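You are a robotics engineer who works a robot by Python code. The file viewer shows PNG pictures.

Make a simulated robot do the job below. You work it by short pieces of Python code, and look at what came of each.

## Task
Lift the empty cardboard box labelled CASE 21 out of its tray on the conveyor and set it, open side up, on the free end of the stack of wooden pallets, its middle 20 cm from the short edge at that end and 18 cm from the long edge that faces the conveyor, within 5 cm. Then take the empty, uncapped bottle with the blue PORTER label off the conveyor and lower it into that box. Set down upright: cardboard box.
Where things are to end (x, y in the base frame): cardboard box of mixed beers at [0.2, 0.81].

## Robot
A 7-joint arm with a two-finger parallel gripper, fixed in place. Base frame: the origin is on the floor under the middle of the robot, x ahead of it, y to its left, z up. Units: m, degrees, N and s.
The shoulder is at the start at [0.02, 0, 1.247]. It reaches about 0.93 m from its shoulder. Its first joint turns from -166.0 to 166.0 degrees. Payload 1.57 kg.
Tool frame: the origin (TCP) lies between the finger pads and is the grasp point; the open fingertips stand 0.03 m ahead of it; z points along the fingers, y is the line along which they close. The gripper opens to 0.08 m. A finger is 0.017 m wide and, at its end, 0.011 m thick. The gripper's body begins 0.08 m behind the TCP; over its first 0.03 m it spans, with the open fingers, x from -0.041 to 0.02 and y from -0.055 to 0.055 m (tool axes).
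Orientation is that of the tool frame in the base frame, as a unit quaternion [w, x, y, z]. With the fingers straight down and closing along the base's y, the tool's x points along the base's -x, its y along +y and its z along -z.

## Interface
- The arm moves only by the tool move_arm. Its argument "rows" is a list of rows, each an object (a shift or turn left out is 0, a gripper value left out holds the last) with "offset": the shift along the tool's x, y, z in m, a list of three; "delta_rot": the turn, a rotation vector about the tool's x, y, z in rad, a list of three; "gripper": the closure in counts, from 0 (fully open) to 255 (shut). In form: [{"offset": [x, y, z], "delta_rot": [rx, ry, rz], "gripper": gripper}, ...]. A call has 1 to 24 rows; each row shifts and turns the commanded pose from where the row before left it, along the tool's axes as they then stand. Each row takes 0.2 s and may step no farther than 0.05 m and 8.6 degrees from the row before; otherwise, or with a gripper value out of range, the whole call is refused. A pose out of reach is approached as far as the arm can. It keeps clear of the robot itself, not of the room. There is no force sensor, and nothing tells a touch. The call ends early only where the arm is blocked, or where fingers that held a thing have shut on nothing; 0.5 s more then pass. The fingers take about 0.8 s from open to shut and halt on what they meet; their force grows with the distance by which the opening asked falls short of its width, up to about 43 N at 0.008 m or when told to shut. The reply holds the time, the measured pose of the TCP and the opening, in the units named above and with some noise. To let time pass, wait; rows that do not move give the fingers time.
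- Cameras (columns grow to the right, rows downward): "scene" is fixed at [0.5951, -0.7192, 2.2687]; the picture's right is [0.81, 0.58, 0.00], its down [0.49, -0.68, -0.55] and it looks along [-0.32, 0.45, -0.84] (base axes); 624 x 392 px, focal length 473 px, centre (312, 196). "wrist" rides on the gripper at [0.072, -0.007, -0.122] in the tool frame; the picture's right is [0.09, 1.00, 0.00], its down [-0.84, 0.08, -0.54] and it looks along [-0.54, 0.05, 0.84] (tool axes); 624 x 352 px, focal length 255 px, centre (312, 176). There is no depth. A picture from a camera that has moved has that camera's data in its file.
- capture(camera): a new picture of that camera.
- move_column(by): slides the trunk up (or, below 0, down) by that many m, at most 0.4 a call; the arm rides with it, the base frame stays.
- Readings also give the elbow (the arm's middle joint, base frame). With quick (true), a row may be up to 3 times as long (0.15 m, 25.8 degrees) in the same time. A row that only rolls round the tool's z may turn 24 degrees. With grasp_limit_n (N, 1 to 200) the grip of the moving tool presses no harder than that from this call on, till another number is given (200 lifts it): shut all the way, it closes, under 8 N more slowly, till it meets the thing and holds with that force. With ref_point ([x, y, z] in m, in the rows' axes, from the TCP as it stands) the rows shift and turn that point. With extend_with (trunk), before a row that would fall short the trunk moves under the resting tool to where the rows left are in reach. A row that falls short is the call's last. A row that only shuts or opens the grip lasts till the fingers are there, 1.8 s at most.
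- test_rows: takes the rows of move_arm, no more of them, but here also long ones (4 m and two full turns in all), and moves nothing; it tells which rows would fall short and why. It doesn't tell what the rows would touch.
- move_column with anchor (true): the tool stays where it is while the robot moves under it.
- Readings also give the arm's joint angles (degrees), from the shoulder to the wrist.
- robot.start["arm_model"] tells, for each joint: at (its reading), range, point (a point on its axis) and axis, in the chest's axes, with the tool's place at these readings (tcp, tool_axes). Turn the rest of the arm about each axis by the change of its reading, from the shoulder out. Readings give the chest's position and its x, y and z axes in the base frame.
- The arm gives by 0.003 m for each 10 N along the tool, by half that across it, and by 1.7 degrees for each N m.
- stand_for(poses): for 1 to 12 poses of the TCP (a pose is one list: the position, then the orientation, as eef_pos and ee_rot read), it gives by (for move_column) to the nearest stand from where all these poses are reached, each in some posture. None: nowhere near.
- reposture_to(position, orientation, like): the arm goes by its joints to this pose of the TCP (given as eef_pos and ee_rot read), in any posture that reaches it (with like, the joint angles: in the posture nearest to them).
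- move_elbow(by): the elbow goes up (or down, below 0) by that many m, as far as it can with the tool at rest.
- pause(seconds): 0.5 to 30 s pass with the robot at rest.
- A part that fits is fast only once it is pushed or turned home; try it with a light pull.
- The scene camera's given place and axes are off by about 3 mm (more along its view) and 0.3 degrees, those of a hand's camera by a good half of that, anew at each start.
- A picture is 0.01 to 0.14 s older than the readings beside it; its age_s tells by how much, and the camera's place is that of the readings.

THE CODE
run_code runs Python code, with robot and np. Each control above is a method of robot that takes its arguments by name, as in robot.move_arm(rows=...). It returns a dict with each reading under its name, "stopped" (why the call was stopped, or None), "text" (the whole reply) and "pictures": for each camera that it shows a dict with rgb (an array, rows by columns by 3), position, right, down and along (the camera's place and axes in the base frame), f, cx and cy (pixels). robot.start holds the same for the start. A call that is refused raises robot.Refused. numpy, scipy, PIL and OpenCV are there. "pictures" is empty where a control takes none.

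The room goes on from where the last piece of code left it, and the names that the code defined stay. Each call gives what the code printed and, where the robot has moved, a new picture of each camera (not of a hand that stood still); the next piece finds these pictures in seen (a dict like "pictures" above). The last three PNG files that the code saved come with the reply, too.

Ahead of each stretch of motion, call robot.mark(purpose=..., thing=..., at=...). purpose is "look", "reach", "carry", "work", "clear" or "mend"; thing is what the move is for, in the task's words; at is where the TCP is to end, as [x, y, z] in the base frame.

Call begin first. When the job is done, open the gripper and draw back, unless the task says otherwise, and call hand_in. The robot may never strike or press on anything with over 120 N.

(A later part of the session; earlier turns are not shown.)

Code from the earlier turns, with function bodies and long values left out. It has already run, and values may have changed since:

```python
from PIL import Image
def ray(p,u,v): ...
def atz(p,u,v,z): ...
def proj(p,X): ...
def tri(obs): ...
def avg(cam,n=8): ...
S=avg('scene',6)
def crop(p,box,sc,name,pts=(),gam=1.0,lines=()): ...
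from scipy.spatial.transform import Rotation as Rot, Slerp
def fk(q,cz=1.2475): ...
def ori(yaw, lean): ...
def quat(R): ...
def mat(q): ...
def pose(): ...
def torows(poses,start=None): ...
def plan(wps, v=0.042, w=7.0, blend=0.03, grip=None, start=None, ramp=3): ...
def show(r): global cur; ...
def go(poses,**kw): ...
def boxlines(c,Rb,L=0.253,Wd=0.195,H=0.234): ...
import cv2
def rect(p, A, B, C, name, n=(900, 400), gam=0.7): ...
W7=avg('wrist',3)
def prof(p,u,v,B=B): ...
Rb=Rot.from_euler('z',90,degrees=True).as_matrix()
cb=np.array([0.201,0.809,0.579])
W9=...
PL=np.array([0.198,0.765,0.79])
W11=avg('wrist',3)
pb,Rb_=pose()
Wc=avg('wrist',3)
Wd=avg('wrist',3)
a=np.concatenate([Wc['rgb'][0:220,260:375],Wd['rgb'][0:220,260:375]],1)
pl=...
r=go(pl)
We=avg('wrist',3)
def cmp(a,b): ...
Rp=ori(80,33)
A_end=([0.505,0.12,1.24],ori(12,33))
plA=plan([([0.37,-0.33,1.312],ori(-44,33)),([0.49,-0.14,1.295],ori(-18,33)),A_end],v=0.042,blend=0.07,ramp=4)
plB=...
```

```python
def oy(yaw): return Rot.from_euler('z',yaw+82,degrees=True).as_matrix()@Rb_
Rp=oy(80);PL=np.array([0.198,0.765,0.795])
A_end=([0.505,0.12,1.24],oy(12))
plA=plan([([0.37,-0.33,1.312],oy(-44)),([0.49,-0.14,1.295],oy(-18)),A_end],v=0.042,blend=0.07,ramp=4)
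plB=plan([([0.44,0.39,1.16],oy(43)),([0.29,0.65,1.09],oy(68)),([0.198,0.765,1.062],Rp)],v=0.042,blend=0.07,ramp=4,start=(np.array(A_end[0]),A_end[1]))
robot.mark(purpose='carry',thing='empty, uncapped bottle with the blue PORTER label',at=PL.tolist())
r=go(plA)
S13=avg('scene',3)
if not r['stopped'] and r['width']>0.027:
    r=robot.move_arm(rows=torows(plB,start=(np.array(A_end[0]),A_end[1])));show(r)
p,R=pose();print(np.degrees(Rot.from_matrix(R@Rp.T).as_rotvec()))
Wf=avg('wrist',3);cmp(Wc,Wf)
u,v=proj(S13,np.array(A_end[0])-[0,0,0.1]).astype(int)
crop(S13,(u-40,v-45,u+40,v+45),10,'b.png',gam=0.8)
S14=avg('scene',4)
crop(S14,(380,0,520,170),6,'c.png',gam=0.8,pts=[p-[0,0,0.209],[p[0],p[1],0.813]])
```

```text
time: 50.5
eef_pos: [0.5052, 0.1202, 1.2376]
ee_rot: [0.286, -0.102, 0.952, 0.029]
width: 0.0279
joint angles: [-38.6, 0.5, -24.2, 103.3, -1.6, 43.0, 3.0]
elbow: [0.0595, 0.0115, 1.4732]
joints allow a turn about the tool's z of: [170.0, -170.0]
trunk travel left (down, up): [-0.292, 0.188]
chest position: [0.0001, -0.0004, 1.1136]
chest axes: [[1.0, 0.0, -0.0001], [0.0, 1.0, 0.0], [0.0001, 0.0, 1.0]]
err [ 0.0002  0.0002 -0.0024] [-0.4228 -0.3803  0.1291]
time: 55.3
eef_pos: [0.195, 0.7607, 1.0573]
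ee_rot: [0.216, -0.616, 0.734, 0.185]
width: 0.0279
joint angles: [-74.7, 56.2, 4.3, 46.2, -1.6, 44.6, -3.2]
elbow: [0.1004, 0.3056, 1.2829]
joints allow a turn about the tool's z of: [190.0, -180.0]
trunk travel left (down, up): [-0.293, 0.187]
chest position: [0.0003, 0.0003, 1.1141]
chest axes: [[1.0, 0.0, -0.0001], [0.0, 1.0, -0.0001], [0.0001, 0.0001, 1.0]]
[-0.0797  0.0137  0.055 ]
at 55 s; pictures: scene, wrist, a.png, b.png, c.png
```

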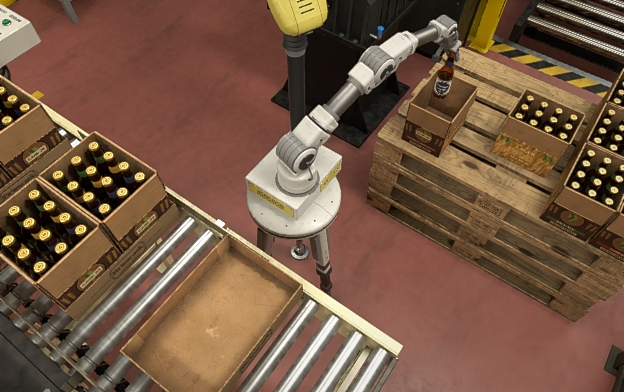

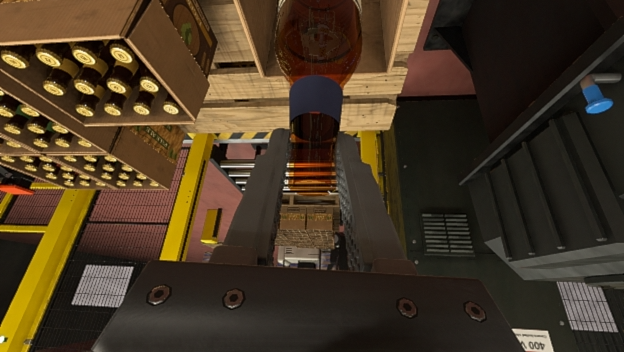

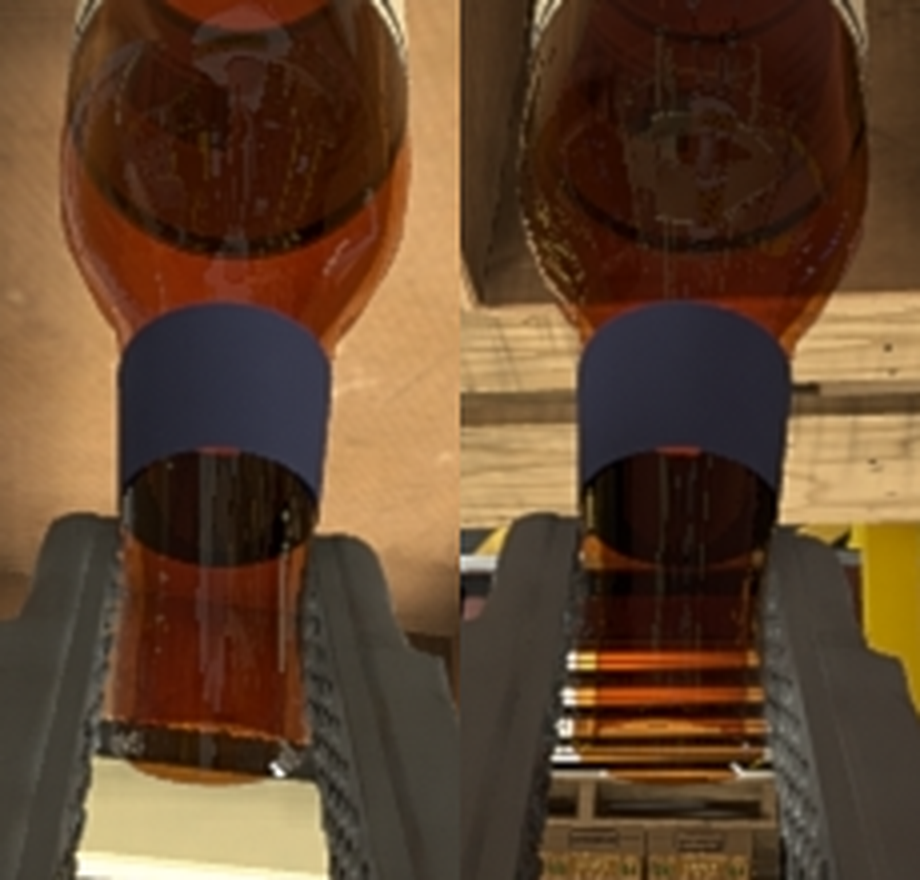

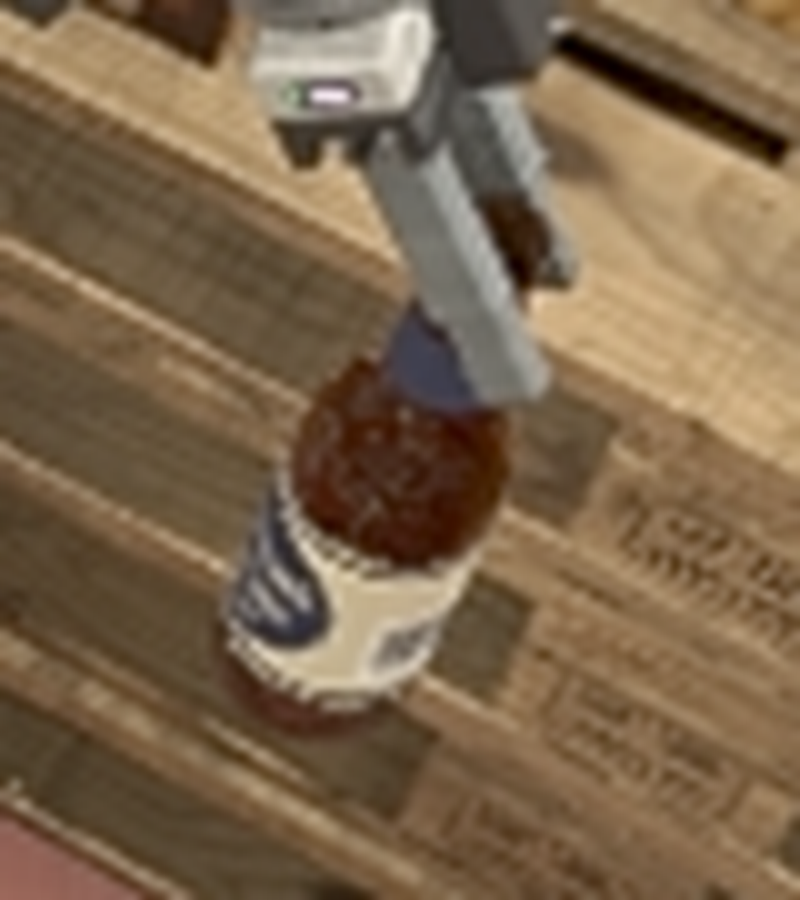

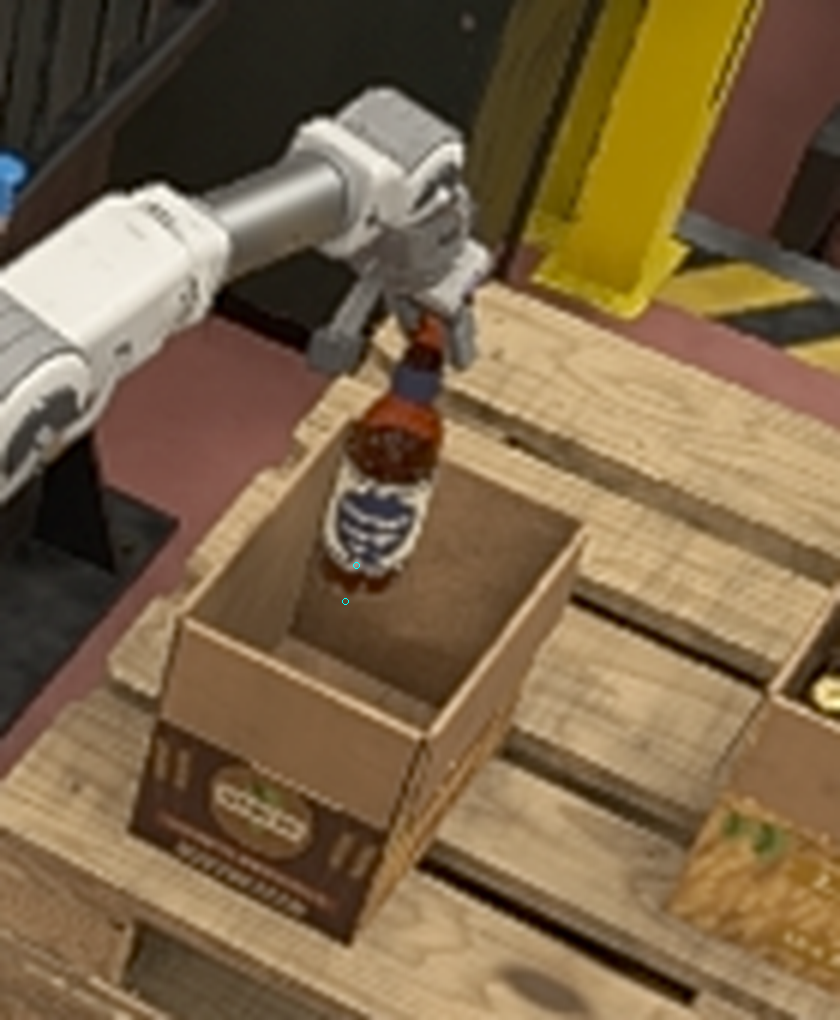

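```python
o,d=ray(W7,60+727/4,230/4);print('box floor',o+d*(0.930-o[1])/d[1])
print('tray floor corner',tri([(W11,230+73/4,382/4),(W9,230+218/6,765/6)]), tri([(W11,230+523/4,460/4),(S14,*proj(S14,[0.277,-0.73,0.989]))]))
p,R=pose()
pl=plan([([0.197,0.764,0.809],R)],v=0.032,ramp=3)
pl+=[(np.array([0.197,0.764,z]),R) for z in (0.804,0.800,0.797,0.795)]
print(robot.test_rows(rows=torows(pl))['text'])
r=go(pl)
Wg=avg('wrist',3);cmp(Wf,Wg)
S15=avg('scene',4)
crop(S15,(380,30,520,170),7,'c.png',gam=0.8,lines=boxlines(cb,Rb)[4:8])
```

```text
box floor [0.2027 0.93   0.5852]
tray floor corner (array([ 0.0245, -0.713 ,  1.0053]), [array([ 2. , -0.9]), array([-1.8,  0.8])]) (array([ 0.2775, -0.7301,  0.9915]), [array([ 0.1, -0. ]), array([-0.1, -0. ])])
every row is in reach
time: 58.6
eef_pos: [0.1976, 0.7661, 0.7957]
ee_rot: [0.217, -0.616, 0.734, 0.185]
width: 0.0279
joint angles: [-74.6, 80.1, 4.7, 43.2, -2.7, 23.8, -3.9]
elbow: [0.1116, 0.3504, 1.1403]
joints allow a turn about the tool's z of: [200.0, -190.0]
trunk travel left (down, up): [-0.293, 0.187]
chest position: [0.0004, 0.0004, 1.1141]
chest axes: [[1.0, 0.0, -0.0001], [0.0, 1.0, -0.0002], [0.0001, 0.0002, 1.0]]
err [0.0006 0.0021 0.0007] [ 0.0706 -0.0842 -0.0212]
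at 59 s; pictures: scene, wrist, a.png, c.png
```

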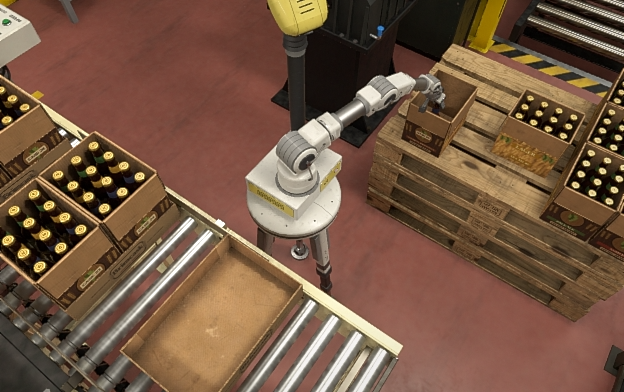

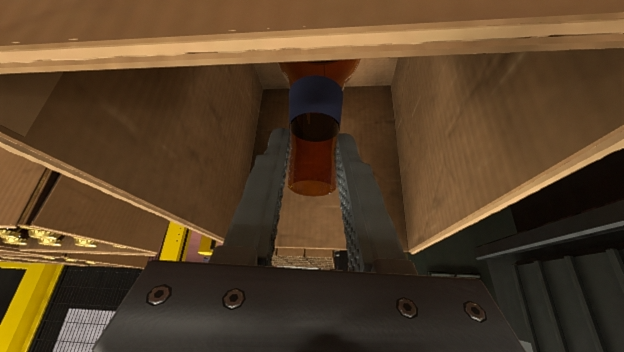

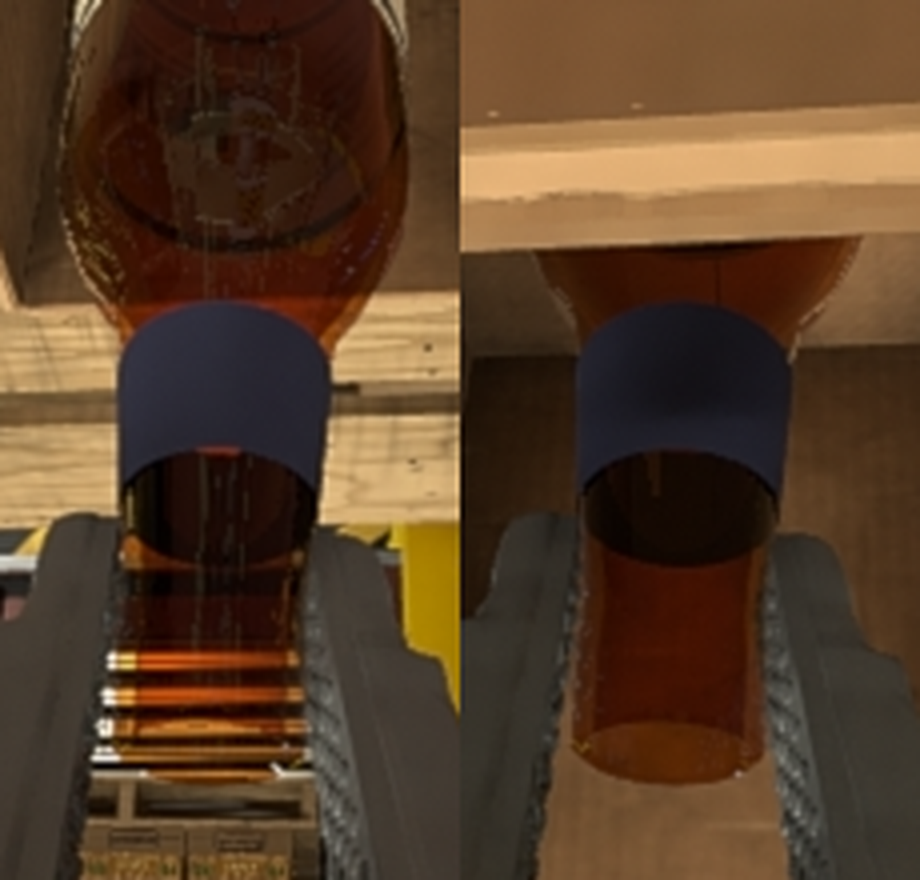

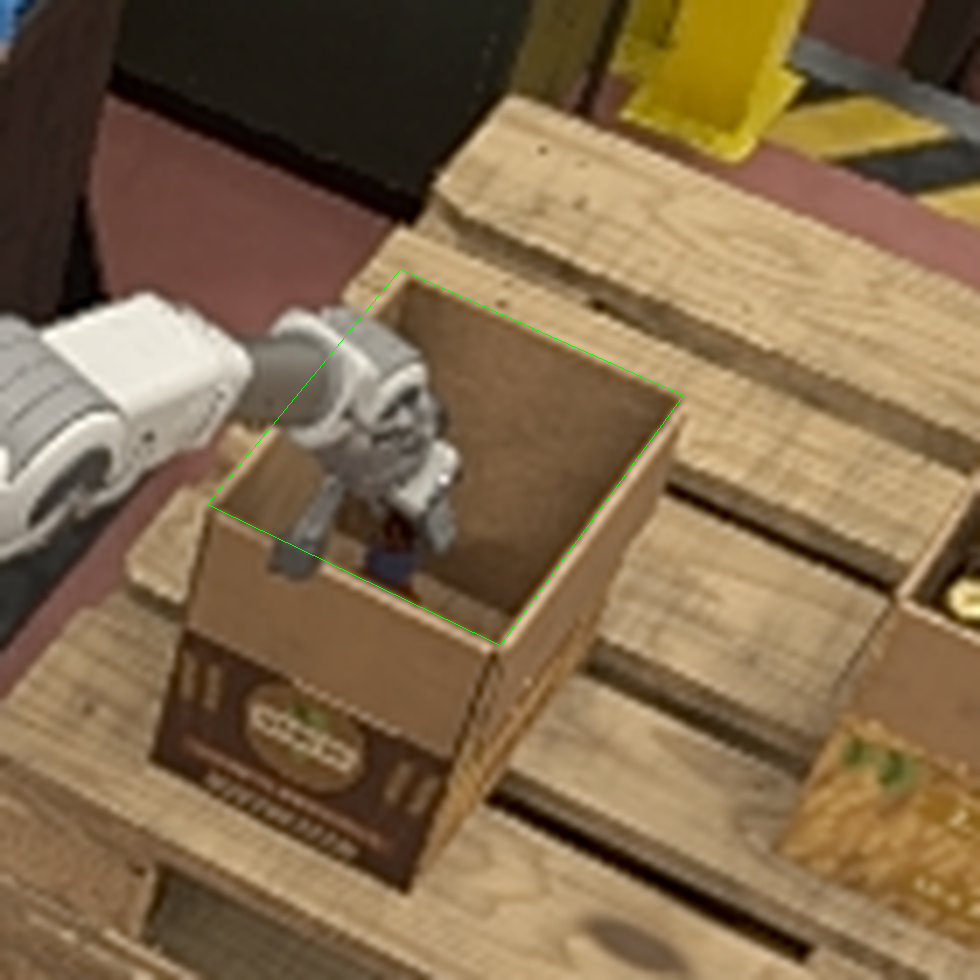

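```python
p,R=pose()
r=go([(p-[0,0,0.0015],R),(p-[0,0,0.003],R)])
Wh=avg('wrist',3);cmp(Wg,Wh)
def shift(a,b,box):
    x0,y0,x1,y1=box
    A=cv2.cvtColor(a['rgb'],cv2.COLOR_RGB2GRAY).astype(np.float32)[y0:y1,x0:x1];Bq=cv2.cvtColor(b['rgb'],cv2.COLOR_RGB2GRAY).astype(np.float32)[y0:y1,x0:x1]
    return cv2.findTransformECC(A,Bq,np.eye(2,3,dtype=np.float32),cv2.MOTION_TRANSLATION)[1][:,2]
print('band',shift(Wg,Wh,(292,70,338,145)),'rim',shift(Wg,Wh,(0,25,250,200)))
```

```text
time: 59.3
eef_pos: [0.1982, 0.7653, 0.7939]
ee_rot: [0.217, -0.616, 0.734, 0.186]
width: 0.0279
joint angles: [-74.5, 80.2, 4.8, 43.1, -2.7, 23.8, -4.1]
elbow: [0.1122, 0.3456, 1.1408]
joints allow a turn about the tool's z of: [200.0, -190.0]
trunk travel left (down, up): [-0.293, 0.187]
chest position: [0.0003, 0.0001, 1.1142]
chest axes: [[1.0, 0.0, 0.0], [0.0, 1.0, 0.0001], [0.0, -0.0001, 1.0]]
err [ 0.0006 -0.0008  0.0012] [0.0841 0.0706 0.0249]
band [-0.0031  0.1112] rim [5.538  4.0786]
at 59 s; pictures: scene, wrist, a.png
```

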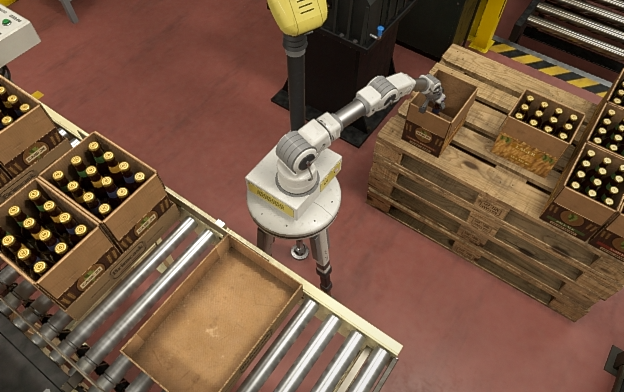

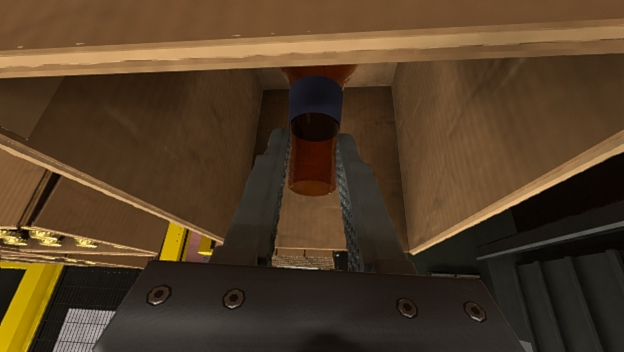

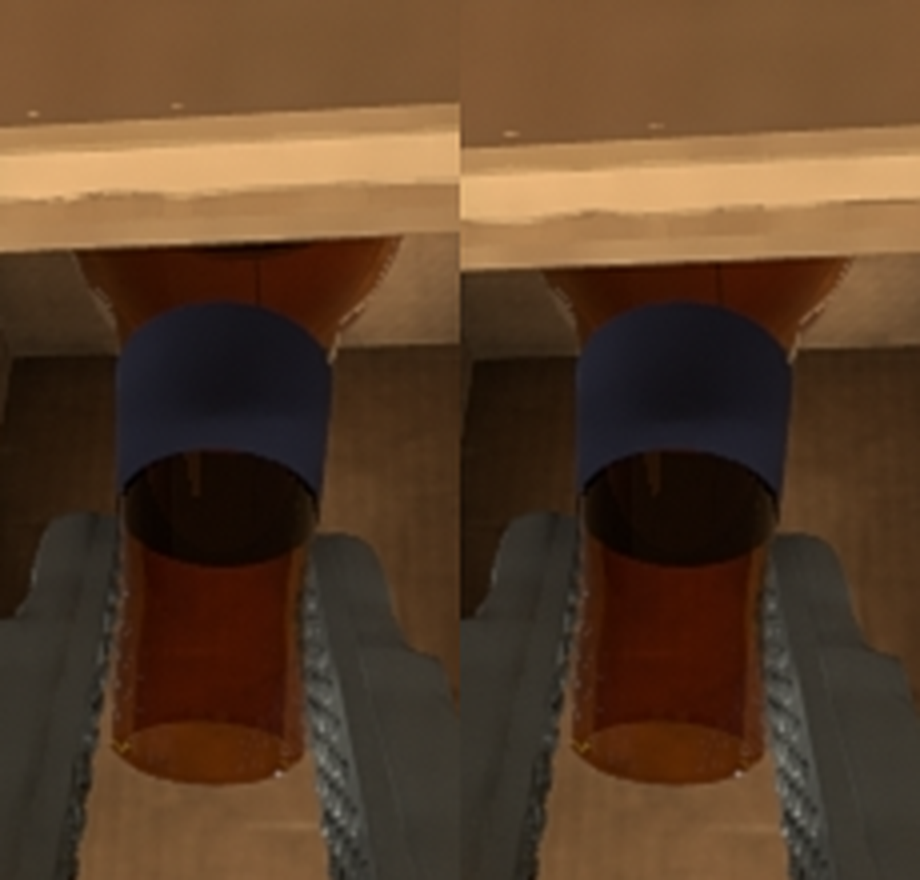

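```python
p,R=pose()
END=np.array([0.175,0.66,1.0])
robot.mark(purpose='clear',thing='empty, uncapped bottle with the blue PORTER label',at=END.tolist())
r=robot.move_arm(rows=[{'gripper':0}]);show(r)
Wi=avg('wrist',3);cmp(Wh,Wi)
print('band',shift(Wh,Wi,(292,70,338,125)),'rim',shift(Wh,Wi,(0,25,250,200)))
```

```text
time: 60.0
eef_pos: [0.1979, 0.7656, 0.7928]
ee_rot: [0.215, -0.616, 0.734, 0.185]
width: 0.0802
joint angles: [-74.5, 80.4, 4.9, 43.0, -2.6, 23.8, -4.1]
elbow: [0.1132, 0.3497, 1.1395]
joints allow a turn about the tool's z of: [200.0, -190.0]
trunk travel left (down, up): [-0.293, 0.187]
chest position: [0.0003, 0.0002, 1.1141]
chest axes: [[1.0, 0.0, 0.0], [0.0, 1.0, 0.0], [0.0, 0.0, 1.0]]
band [-1.0748  3.1654] rim [-0.0765  5.121 ]
at 60 s; pictures: scene, wrist, a.png
```

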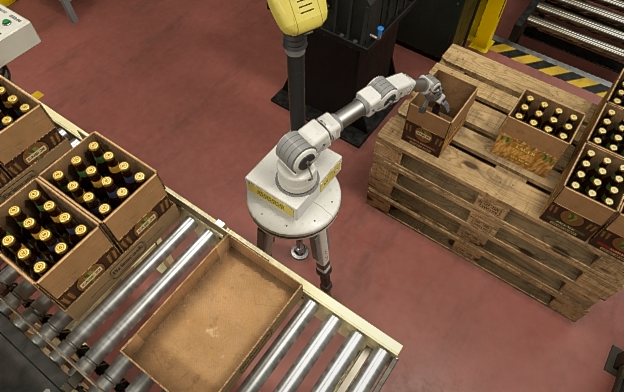

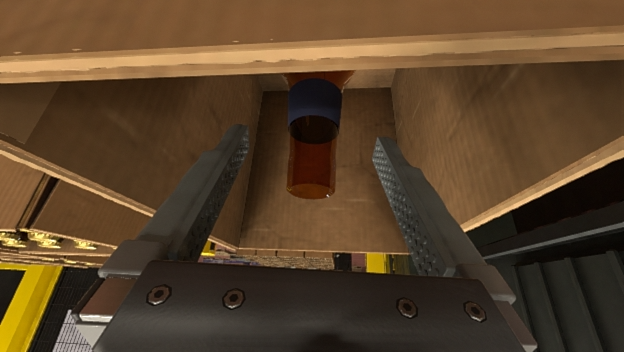

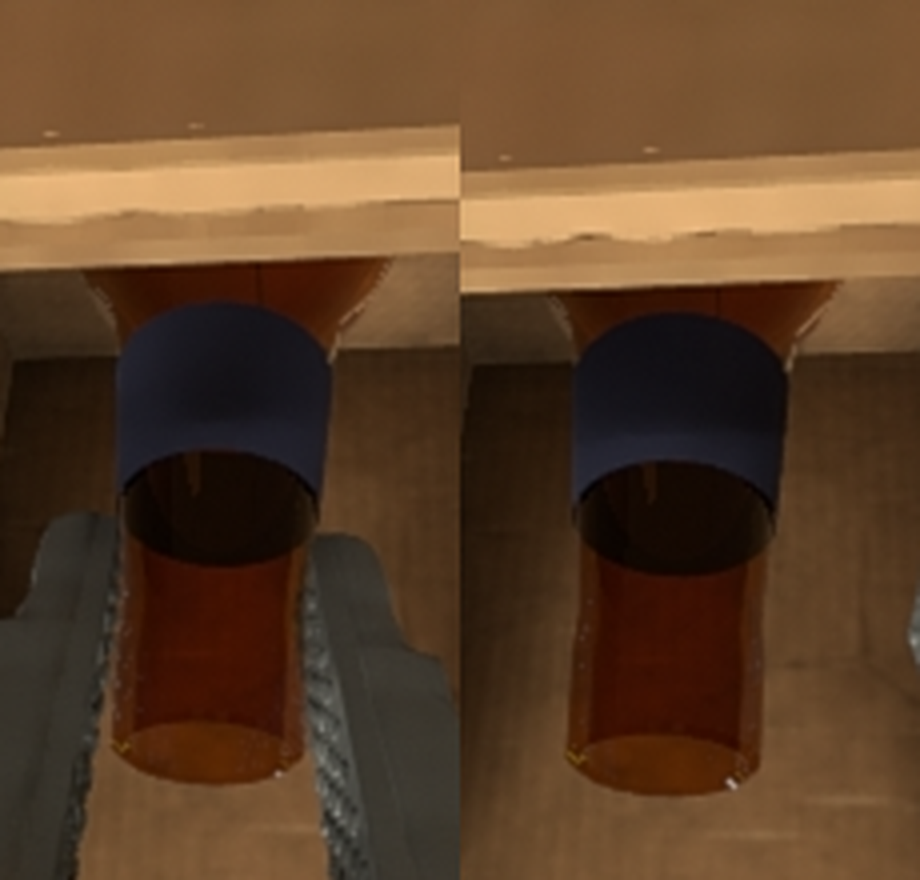

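```python
p,R=pose()
pl=plan([(p+[-0.003,-0.015,0.085],R),(END,R)],v=0.038,blend=0.025,ramp=3)
r=go(pl)
Sz=avg('scene',6);Wz=avg('wrist',3)
crop(Sz,(360,20,540,180),6,'a.png',gam=0.75)
c1=atz(Sz,380+152/7,30+760/7,0.578);c2=atz(Sz,380+410/7,30+891/7,0.578)
e=(c2-c1)/np.linalg.norm(c2-c1);mid=(c1+c2)/2+0.1265*np.array([-e[1],e[0],0]);pc=atz(S,365+120/10,35+1003/10,0.578)
print('box middle',mid,'from pallet corner',mid-pc)
d=np.abs(Sz['rgb'].astype(float)*S['rgb'].mean()/Sz['rgb'].mean()-S['rgb']).max(2)
Image.fromarray(np.clip(d*3,0,255).astype(np.uint8)).resize((1248,784)).save('b.png')
```

```text
time: 62.2
eef_pos: [0.174, 0.657, 0.9982]
ee_rot: [0.215, -0.616, 0.734, 0.185]
width: 0.0802
joint angles: [-72.1, 40.8, 5.7, 86.3, -2.4, 20.2, -2.6]
elbow: [0.0985, 0.2507, 1.364]
joints allow a turn about the tool's z of: [220.0, -210.0]
trunk travel left (down, up): [-0.293, 0.187]
chest position: [0.0003, 0.0001, 1.1141]
chest axes: [[1.0, 0.0, 0.0], [0.0, 1.0, 0.0001], [0.0, -0.0001, 1.0]]
err [-0.001  -0.003  -0.0018] [ 0.  0. -0.]
box middle [0.2023 0.8099 0.578 ] from pallet corner [0.1983 0.1763 0.    ]
at 62 s; pictures: scene, wrist, a.png, b.png
```

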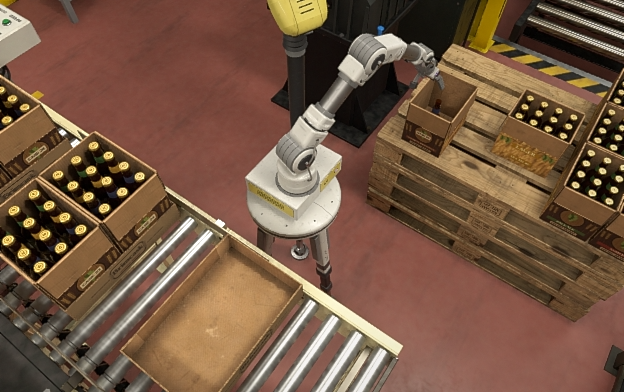

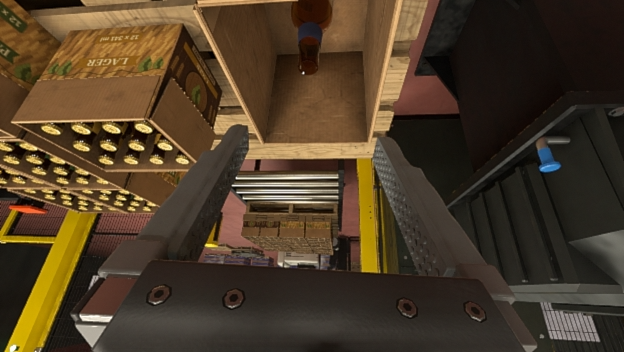

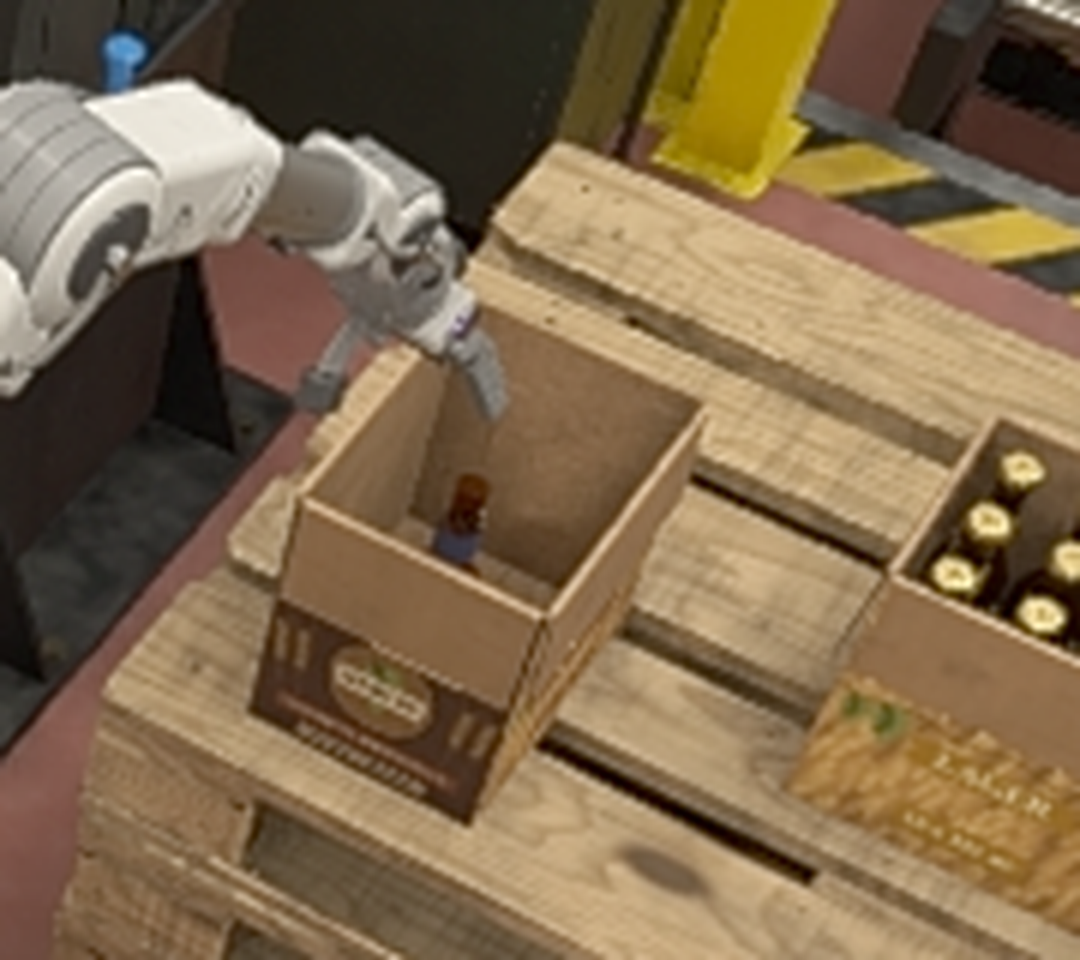

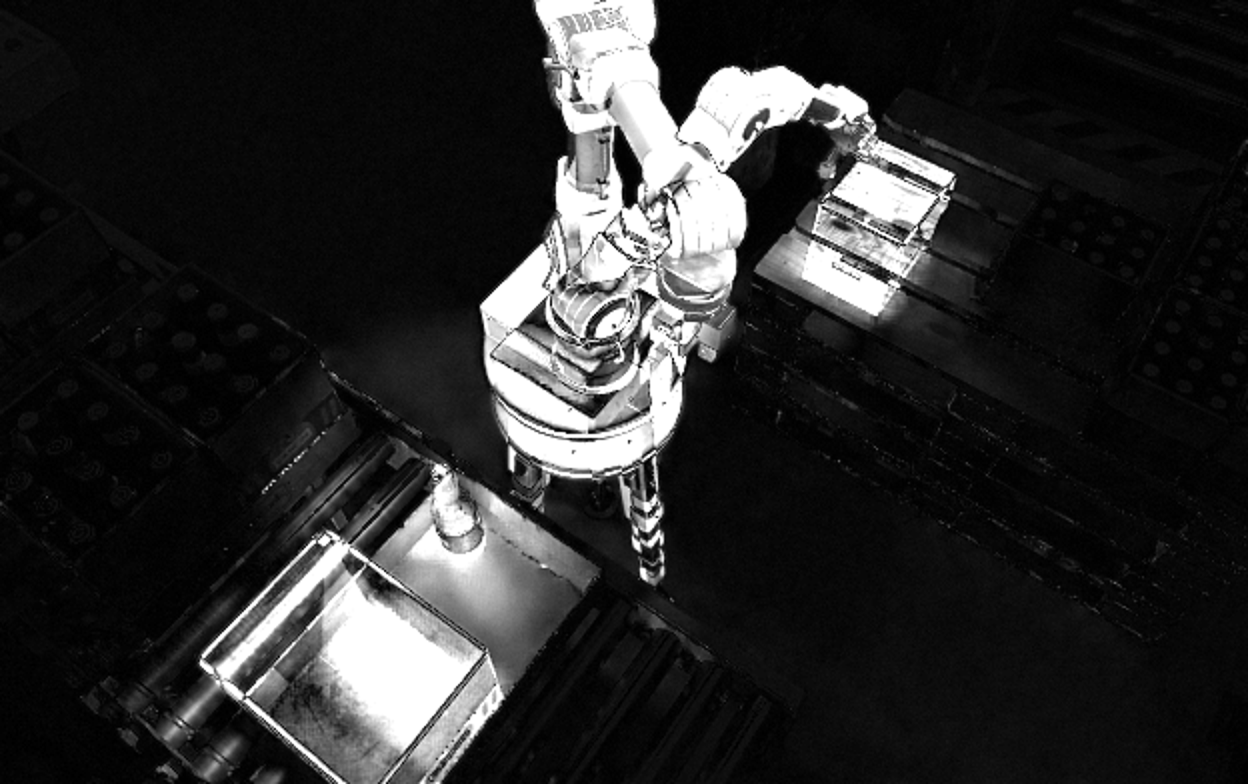

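Request:
hand_in()

```text
Handed in.
```

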